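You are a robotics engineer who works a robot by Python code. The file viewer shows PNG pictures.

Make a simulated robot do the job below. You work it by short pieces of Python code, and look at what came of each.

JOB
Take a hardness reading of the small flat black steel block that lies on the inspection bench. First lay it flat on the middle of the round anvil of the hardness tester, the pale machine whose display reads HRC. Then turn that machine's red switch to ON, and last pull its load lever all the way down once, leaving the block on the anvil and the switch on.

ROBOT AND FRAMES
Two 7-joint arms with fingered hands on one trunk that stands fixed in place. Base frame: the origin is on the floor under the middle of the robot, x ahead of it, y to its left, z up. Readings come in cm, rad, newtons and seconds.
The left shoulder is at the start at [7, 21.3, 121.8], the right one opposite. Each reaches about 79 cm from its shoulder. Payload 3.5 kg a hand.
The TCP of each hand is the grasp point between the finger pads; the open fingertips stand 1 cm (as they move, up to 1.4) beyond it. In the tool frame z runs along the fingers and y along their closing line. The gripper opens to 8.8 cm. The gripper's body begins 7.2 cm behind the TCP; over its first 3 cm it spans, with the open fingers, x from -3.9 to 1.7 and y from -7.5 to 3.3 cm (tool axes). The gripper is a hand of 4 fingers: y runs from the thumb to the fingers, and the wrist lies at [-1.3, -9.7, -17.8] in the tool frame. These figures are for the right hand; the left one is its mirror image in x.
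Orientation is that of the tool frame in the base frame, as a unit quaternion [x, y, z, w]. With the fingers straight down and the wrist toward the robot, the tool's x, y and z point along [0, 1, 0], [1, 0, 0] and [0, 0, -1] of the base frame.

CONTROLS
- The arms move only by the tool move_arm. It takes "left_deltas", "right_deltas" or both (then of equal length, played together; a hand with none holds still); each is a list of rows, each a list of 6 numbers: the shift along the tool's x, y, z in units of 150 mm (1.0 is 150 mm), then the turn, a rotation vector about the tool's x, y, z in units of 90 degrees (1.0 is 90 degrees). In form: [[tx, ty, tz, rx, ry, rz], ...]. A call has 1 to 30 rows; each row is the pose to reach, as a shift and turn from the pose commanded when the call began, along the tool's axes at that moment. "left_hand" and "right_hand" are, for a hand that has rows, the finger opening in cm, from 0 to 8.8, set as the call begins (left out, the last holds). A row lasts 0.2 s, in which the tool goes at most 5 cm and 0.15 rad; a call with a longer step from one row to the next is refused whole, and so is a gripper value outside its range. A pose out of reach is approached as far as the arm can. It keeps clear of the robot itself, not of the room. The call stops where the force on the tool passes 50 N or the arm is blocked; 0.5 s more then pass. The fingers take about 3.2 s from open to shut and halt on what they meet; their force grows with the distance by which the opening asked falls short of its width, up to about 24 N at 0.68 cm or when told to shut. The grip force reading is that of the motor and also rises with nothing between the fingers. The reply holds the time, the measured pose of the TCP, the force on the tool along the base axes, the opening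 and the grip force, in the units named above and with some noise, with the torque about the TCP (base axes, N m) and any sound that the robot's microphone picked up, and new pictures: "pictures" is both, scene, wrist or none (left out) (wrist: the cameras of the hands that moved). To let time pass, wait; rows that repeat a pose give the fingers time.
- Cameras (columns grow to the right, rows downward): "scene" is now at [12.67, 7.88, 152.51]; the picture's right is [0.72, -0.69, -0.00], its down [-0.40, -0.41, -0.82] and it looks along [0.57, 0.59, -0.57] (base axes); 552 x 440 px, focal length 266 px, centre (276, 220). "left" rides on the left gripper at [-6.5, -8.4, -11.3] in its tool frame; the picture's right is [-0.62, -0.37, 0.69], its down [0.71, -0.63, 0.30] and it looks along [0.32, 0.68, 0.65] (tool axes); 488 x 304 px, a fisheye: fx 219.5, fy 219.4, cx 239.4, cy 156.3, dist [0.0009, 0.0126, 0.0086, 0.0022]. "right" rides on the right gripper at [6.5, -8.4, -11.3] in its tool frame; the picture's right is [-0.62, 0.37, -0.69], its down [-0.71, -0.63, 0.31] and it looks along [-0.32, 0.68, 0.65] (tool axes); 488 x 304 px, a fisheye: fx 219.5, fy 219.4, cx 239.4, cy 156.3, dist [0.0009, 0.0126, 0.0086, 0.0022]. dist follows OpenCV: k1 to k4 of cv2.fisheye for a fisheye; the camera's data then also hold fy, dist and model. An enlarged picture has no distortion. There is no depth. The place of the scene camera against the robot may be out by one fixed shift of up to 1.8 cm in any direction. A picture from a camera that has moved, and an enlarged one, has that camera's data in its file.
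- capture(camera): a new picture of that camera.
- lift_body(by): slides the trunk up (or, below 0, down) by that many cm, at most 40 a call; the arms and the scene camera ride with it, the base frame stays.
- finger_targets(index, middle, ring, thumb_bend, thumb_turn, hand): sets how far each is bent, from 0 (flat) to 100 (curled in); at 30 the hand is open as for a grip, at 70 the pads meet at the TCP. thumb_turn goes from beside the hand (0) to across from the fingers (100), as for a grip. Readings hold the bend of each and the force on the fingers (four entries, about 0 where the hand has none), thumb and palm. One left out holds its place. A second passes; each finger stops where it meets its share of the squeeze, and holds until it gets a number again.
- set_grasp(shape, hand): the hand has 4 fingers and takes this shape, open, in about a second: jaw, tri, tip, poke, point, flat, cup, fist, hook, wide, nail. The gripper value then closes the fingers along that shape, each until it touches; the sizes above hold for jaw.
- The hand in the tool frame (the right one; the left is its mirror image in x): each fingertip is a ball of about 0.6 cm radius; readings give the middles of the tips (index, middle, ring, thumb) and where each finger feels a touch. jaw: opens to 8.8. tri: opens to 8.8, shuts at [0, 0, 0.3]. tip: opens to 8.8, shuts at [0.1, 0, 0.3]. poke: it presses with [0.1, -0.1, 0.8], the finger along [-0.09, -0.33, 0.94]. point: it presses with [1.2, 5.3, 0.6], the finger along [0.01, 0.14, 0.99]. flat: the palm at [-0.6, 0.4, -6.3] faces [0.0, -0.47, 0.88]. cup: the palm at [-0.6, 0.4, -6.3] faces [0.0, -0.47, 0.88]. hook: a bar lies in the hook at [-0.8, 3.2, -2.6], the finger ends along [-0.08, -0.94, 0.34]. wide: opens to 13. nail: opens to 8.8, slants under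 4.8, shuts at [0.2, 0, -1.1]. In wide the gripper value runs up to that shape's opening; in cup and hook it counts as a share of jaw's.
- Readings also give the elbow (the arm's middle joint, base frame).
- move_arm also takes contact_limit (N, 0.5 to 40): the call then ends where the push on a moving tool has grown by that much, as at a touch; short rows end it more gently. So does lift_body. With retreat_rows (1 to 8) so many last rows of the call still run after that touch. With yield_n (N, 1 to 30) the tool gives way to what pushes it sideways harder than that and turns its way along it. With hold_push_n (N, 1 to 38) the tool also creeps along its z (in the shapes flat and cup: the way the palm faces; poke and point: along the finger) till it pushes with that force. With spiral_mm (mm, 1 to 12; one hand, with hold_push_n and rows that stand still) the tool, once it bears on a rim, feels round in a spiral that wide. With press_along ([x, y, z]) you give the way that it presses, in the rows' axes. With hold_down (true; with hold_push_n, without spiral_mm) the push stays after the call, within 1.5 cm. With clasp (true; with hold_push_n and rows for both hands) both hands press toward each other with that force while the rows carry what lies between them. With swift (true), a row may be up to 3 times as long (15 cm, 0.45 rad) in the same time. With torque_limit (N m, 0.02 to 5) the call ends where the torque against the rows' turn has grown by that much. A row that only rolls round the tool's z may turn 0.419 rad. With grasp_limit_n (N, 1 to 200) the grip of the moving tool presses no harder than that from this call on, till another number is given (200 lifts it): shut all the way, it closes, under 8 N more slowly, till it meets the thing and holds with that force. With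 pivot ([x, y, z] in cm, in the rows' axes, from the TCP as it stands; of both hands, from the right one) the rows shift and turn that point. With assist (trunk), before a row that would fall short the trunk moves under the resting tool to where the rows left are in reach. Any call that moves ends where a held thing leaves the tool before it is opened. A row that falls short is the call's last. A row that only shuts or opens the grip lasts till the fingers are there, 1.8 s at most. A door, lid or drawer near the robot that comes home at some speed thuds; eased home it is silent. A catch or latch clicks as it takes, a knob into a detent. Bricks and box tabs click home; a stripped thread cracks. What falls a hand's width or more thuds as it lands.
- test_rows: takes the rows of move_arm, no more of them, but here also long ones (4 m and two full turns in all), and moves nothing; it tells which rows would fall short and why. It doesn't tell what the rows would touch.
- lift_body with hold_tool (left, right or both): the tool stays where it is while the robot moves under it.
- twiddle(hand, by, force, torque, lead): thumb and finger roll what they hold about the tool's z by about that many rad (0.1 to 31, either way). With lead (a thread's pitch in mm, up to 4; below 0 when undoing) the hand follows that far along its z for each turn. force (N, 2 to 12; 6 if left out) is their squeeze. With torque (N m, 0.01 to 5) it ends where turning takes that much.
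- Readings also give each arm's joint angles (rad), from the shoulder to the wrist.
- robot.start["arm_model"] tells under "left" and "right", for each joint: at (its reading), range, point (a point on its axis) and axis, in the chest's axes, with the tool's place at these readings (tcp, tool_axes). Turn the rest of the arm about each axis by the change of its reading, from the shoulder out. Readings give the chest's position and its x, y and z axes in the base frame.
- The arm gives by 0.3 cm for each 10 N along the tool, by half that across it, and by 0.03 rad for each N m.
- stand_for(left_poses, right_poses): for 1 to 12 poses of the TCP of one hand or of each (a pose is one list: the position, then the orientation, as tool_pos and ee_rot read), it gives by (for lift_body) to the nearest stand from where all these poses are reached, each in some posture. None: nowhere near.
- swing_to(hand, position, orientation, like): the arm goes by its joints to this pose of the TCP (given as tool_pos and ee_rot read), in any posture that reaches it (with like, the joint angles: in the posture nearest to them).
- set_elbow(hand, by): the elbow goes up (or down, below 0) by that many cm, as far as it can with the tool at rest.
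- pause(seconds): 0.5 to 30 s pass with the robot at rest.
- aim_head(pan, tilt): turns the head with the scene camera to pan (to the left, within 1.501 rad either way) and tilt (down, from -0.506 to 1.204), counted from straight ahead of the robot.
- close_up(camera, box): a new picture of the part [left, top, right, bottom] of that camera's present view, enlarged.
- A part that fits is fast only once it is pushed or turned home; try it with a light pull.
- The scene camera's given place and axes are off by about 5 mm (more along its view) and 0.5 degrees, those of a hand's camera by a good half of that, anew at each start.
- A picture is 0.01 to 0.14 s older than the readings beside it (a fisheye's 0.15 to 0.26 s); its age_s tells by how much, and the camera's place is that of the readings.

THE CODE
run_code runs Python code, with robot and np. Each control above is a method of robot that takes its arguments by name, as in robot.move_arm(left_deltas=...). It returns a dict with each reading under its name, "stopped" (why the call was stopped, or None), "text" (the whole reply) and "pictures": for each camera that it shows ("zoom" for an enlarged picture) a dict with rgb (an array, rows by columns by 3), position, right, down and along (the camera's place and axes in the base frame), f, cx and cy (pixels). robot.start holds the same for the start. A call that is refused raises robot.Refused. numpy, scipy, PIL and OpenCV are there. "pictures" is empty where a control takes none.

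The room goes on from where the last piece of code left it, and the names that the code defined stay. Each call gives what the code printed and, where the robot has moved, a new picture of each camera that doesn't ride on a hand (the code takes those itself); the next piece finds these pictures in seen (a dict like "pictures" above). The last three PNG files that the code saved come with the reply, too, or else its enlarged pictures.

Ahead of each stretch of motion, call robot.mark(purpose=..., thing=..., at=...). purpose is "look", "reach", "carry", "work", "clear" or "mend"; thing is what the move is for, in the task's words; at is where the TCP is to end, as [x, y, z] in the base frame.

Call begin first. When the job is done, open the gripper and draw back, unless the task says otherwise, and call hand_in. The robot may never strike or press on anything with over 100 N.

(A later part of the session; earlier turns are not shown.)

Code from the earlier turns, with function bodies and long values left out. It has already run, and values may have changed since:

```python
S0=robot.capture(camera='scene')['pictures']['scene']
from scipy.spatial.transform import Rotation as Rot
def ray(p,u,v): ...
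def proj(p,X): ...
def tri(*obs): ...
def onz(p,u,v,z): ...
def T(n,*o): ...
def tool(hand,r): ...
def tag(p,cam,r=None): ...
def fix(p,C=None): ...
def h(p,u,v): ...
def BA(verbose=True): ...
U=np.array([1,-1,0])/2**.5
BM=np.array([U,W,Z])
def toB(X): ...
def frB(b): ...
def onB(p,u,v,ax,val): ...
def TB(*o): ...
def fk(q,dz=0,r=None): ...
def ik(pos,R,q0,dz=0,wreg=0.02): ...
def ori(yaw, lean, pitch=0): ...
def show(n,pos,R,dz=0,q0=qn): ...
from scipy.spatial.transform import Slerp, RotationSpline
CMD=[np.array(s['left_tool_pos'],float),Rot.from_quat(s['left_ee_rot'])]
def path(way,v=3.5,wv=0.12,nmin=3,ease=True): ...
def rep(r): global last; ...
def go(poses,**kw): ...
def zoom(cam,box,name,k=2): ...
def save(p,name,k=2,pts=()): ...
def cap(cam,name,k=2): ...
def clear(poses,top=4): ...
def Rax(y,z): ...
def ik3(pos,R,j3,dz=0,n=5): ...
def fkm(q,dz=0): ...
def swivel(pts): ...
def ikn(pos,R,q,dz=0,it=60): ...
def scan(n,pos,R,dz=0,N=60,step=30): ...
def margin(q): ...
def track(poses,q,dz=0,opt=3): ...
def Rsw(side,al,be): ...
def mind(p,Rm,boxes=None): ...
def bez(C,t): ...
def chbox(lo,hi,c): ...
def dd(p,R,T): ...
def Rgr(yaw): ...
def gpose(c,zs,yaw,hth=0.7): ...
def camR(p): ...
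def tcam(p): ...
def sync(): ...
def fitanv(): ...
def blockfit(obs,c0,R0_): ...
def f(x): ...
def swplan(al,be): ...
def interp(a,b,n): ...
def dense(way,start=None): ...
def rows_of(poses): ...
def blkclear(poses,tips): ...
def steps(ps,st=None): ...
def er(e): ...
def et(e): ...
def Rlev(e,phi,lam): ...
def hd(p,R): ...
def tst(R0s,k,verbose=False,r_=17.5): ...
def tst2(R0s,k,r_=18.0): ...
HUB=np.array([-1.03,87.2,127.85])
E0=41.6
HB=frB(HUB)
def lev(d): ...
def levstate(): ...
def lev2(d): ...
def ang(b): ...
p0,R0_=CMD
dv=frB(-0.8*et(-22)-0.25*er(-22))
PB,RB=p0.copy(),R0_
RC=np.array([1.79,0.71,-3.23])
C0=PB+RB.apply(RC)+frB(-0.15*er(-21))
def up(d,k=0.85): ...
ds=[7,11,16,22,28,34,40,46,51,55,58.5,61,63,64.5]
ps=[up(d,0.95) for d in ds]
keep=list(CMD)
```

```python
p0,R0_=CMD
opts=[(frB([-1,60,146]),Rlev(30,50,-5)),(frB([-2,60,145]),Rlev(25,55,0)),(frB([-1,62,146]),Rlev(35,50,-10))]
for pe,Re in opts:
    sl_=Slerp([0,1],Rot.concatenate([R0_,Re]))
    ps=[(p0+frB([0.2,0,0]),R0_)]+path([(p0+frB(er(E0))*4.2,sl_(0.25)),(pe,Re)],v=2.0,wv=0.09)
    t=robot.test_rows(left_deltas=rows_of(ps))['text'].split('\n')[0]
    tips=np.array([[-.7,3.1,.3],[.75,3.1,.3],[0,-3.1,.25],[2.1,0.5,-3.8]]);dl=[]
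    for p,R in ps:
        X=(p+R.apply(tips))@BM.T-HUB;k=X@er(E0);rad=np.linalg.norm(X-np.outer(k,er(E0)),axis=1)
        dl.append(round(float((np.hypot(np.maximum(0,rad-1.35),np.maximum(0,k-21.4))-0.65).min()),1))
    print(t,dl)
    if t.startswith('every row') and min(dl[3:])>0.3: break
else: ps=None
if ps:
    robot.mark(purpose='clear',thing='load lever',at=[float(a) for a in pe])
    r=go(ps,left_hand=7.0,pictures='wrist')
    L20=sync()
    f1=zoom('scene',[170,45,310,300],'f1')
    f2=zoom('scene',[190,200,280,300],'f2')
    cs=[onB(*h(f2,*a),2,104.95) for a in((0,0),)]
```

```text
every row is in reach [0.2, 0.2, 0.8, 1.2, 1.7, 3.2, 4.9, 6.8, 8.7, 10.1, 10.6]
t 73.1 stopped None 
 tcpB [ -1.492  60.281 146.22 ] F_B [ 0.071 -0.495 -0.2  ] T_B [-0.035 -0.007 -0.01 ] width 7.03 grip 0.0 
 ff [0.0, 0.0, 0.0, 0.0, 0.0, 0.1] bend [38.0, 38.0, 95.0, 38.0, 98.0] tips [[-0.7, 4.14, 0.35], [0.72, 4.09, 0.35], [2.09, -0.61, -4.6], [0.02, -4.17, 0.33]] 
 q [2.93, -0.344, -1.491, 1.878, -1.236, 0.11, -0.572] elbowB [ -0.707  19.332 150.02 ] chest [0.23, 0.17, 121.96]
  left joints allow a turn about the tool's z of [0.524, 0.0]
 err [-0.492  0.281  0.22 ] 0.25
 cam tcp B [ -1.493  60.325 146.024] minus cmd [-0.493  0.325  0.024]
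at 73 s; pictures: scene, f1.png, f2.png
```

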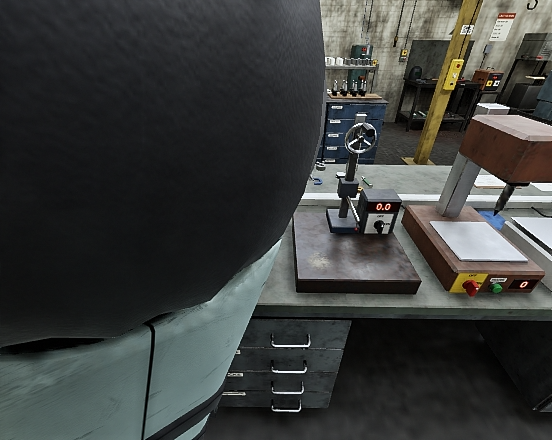

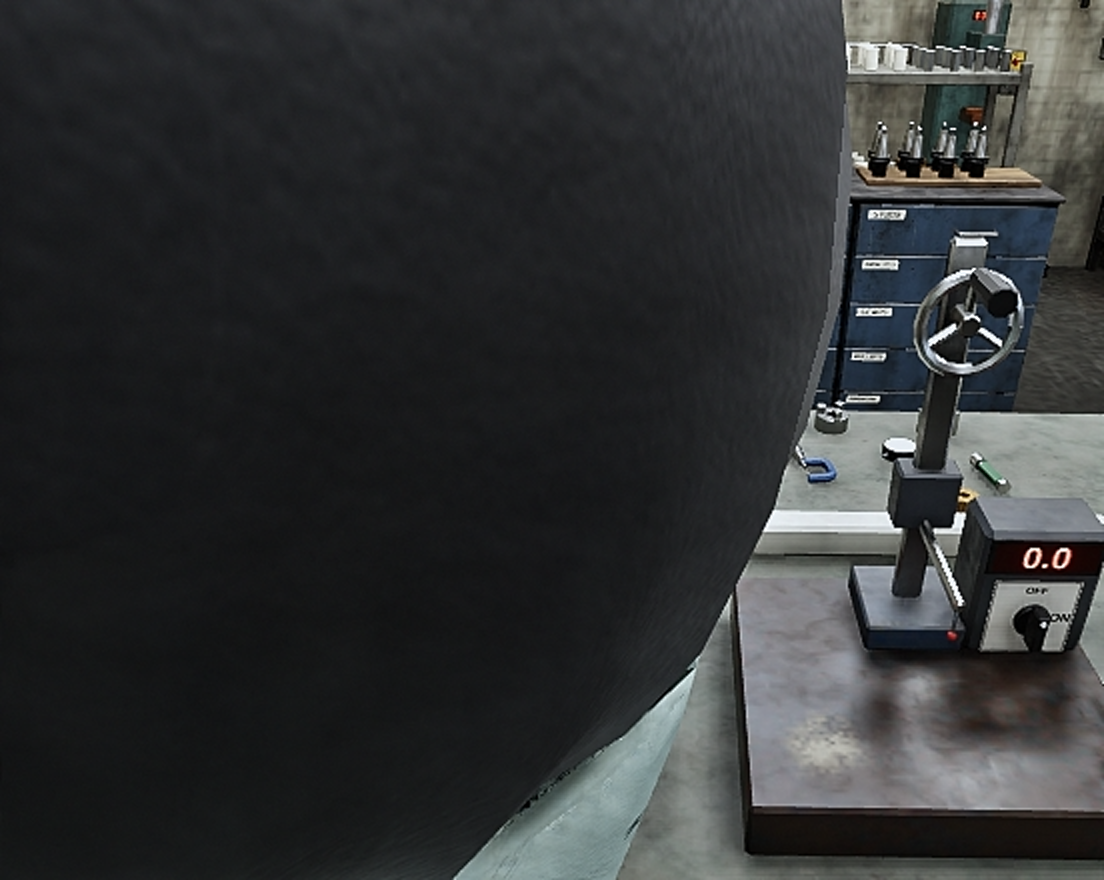

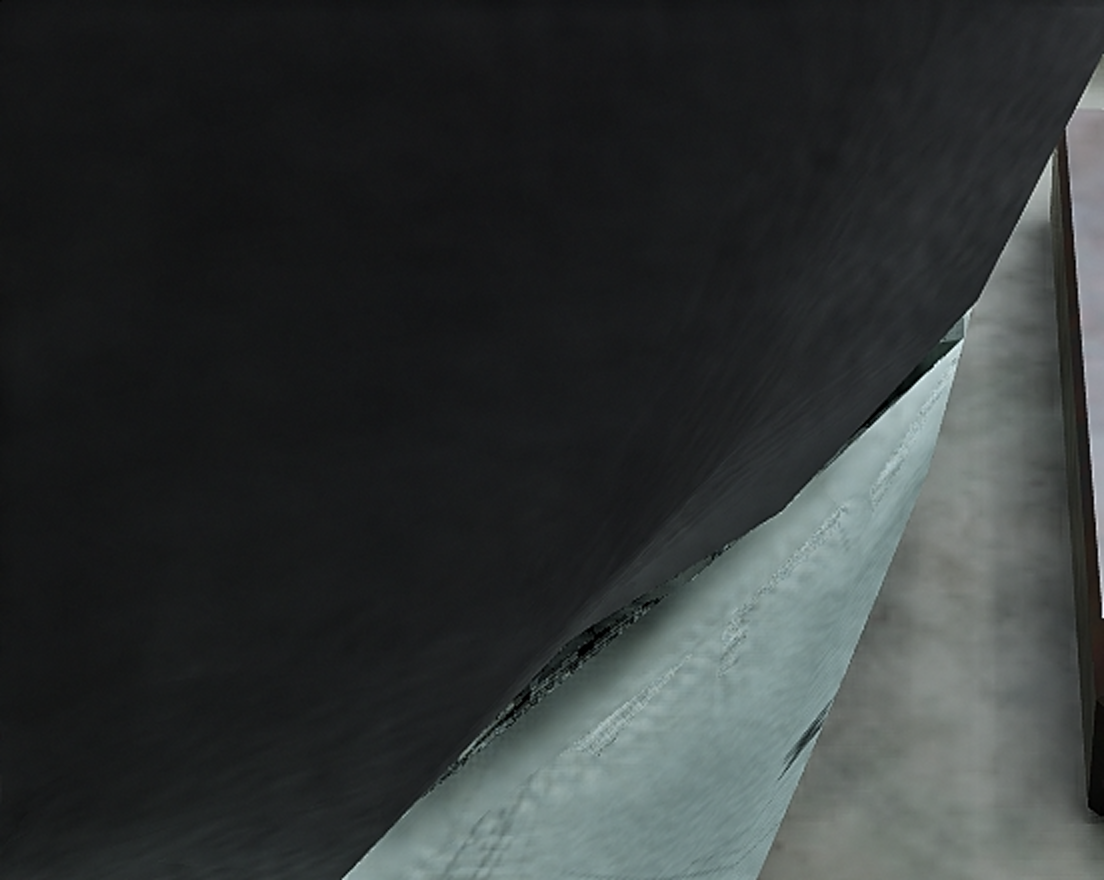

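```python
print(r['text'])
S9=robot.capture(camera='scene')['pictures']['scene'];print(S9['position'],S9['along'],S0['along'])
save(L20,'L20')
uv=proj(fix(L20),frB([-10.9,76,100]));print(uv)
uv=np.clip(uv,[45,45],[443,259])
g1=zoom('left',[uv[0]-45,uv[1]-45,uv[0]+45,uv[1]+45],'g1')
g2=zoom('left',[260,180,420,304],'g2')
```

```text
clock: 73.1
left_tool_pos: [41.57, 43.68, 146.22]
left_ee_rot: [0.659, 0.587, 0.47, 0.003]
left_ft_force: [-0.3, -0.4, -0.2]
left_wrist_torque: [-0.03, 0.02, -0.01]
left_width: 7.03
left_gripper_force: 0.0
left_shape: tri
left_bend: [38.0, 38.0, 95.0, 38.0, 98.0]
left_finger forces: [0.0, 0.0, 0.0, 0.0, 0.0, 0.1]
left_fingertips: [[-0.7, 4.14, 0.35], [0.72, 4.09, 0.35], [2.09, -0.61, -4.6], [0.02, -4.17, 0.33]]
left_joint angles: [2.93, -0.344, -1.491, 1.878, -1.236, 0.11, -0.572]
left_elbow: [13.17, 14.17, 150.02]
right_tool_pos: [42.99, 2.31, 148.43]
right_ee_rot: [0.707, 0.707, -0.002, 0.0]
right_ft_force: [-0.2, -0.2, -0.1]
right_wrist_torque: [0.0, 0.03, -0.02]
right_width: 8.76
right_gripper_force: 0.1
right_shape: jaw
right_bend: [30.0, 30.0, 30.0, 30.0, 97.0]
right_finger forces: [0.0, 0.0, 0.0, 0.0, 0.0, 0.0]
right_fingertips: [[0.49, 4.86, 0.18], [-0.91, 5.02, 0.31], [-2.32, 4.97, -0.09], [-0.02, -5.02, 0.13]]
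right_joint angles: [2.957, -0.265, 0.229, 0.714, -0.651, -1.566, 1.0]
right_elbow: [14.88, -12.58, 149.22]
left joints allow a turn about the tool's z of: [0.524, 0.0]
trunk travel left (down, up): [-78.2, 5.8]
chest position: [0.23, 0.17, 121.96]
chest axes: [[1.0, 0.0, -0.0019], [0.0, 1.0, -0.0011], [0.0019, 0.0011, 1.0]]
head pan, tilt: [0.803, 0.607]
[ 12.64   7.79 152.57] [ 0.569  0.591 -0.572] [ 0.569  0.59  -0.572]
[508.952 280.6  ]
at 73 s; pictures: L20.png, g1.png, g2.png
```

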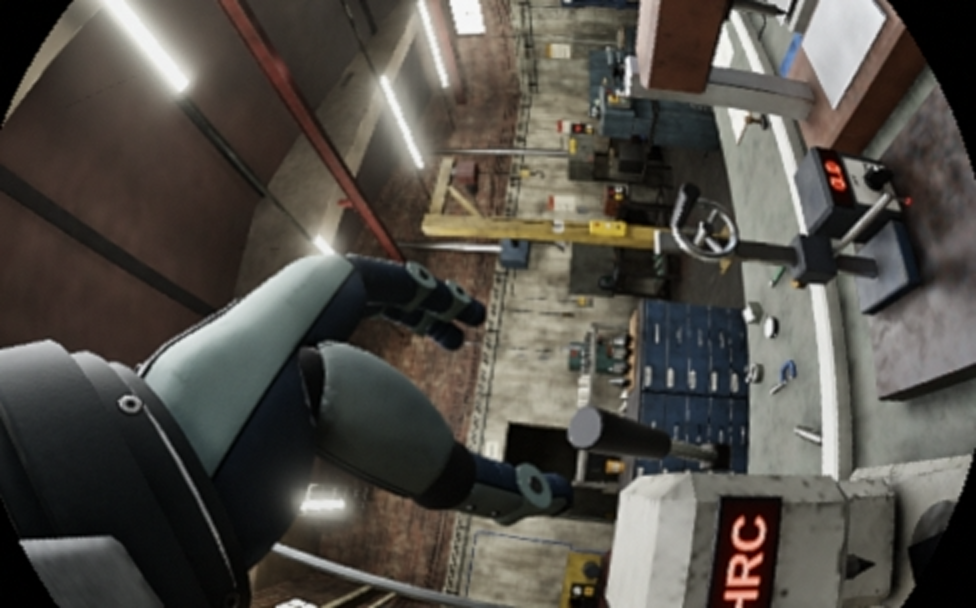

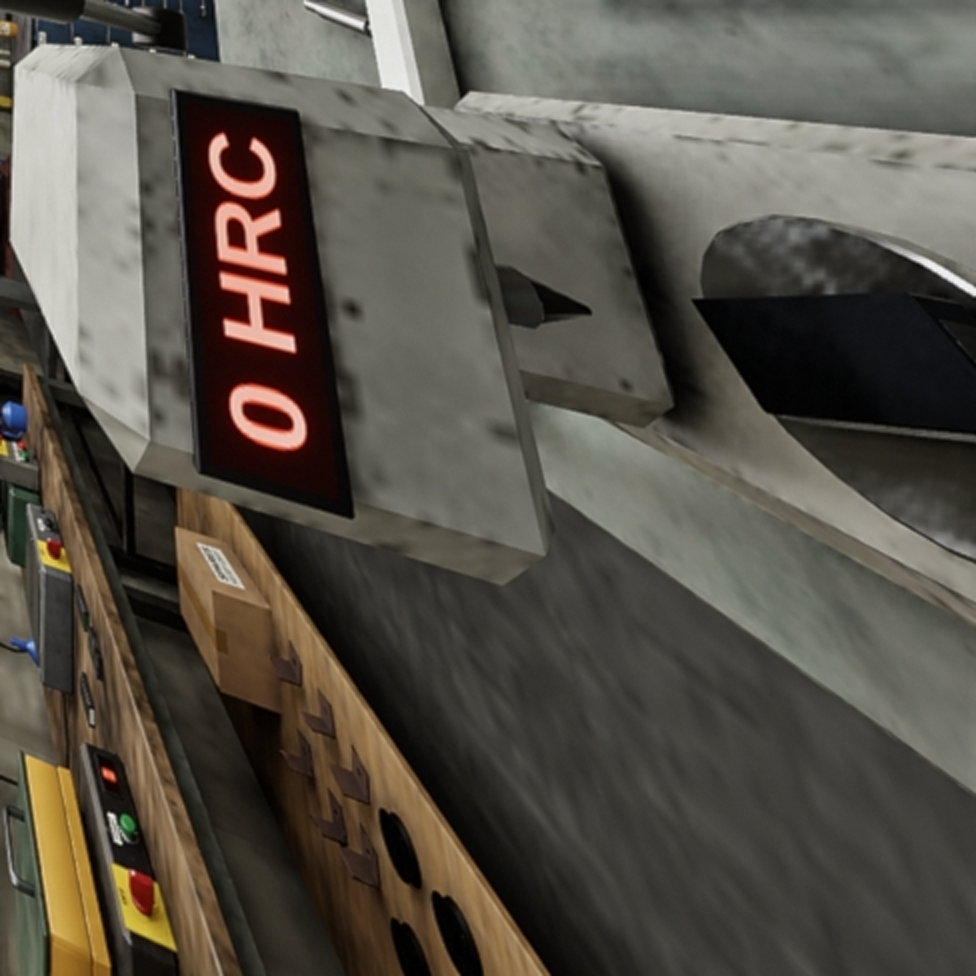

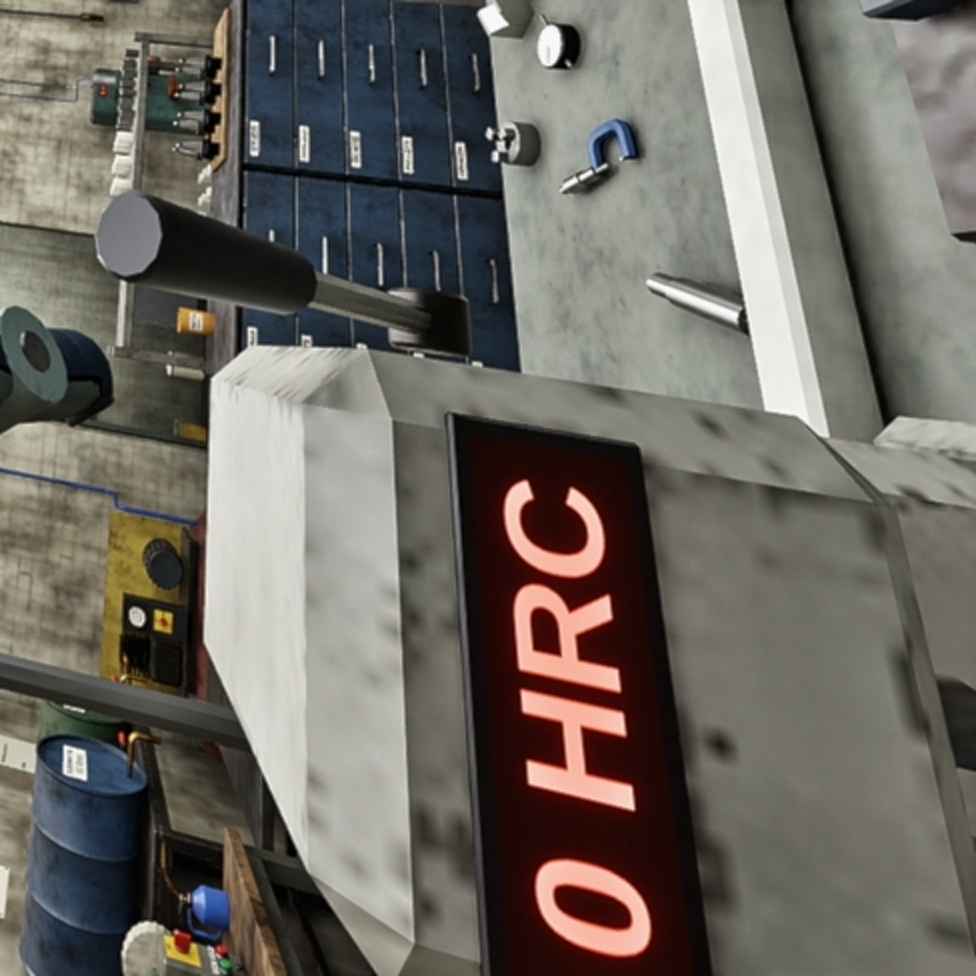

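Request:
hand_in()

```text
Handed in.
```

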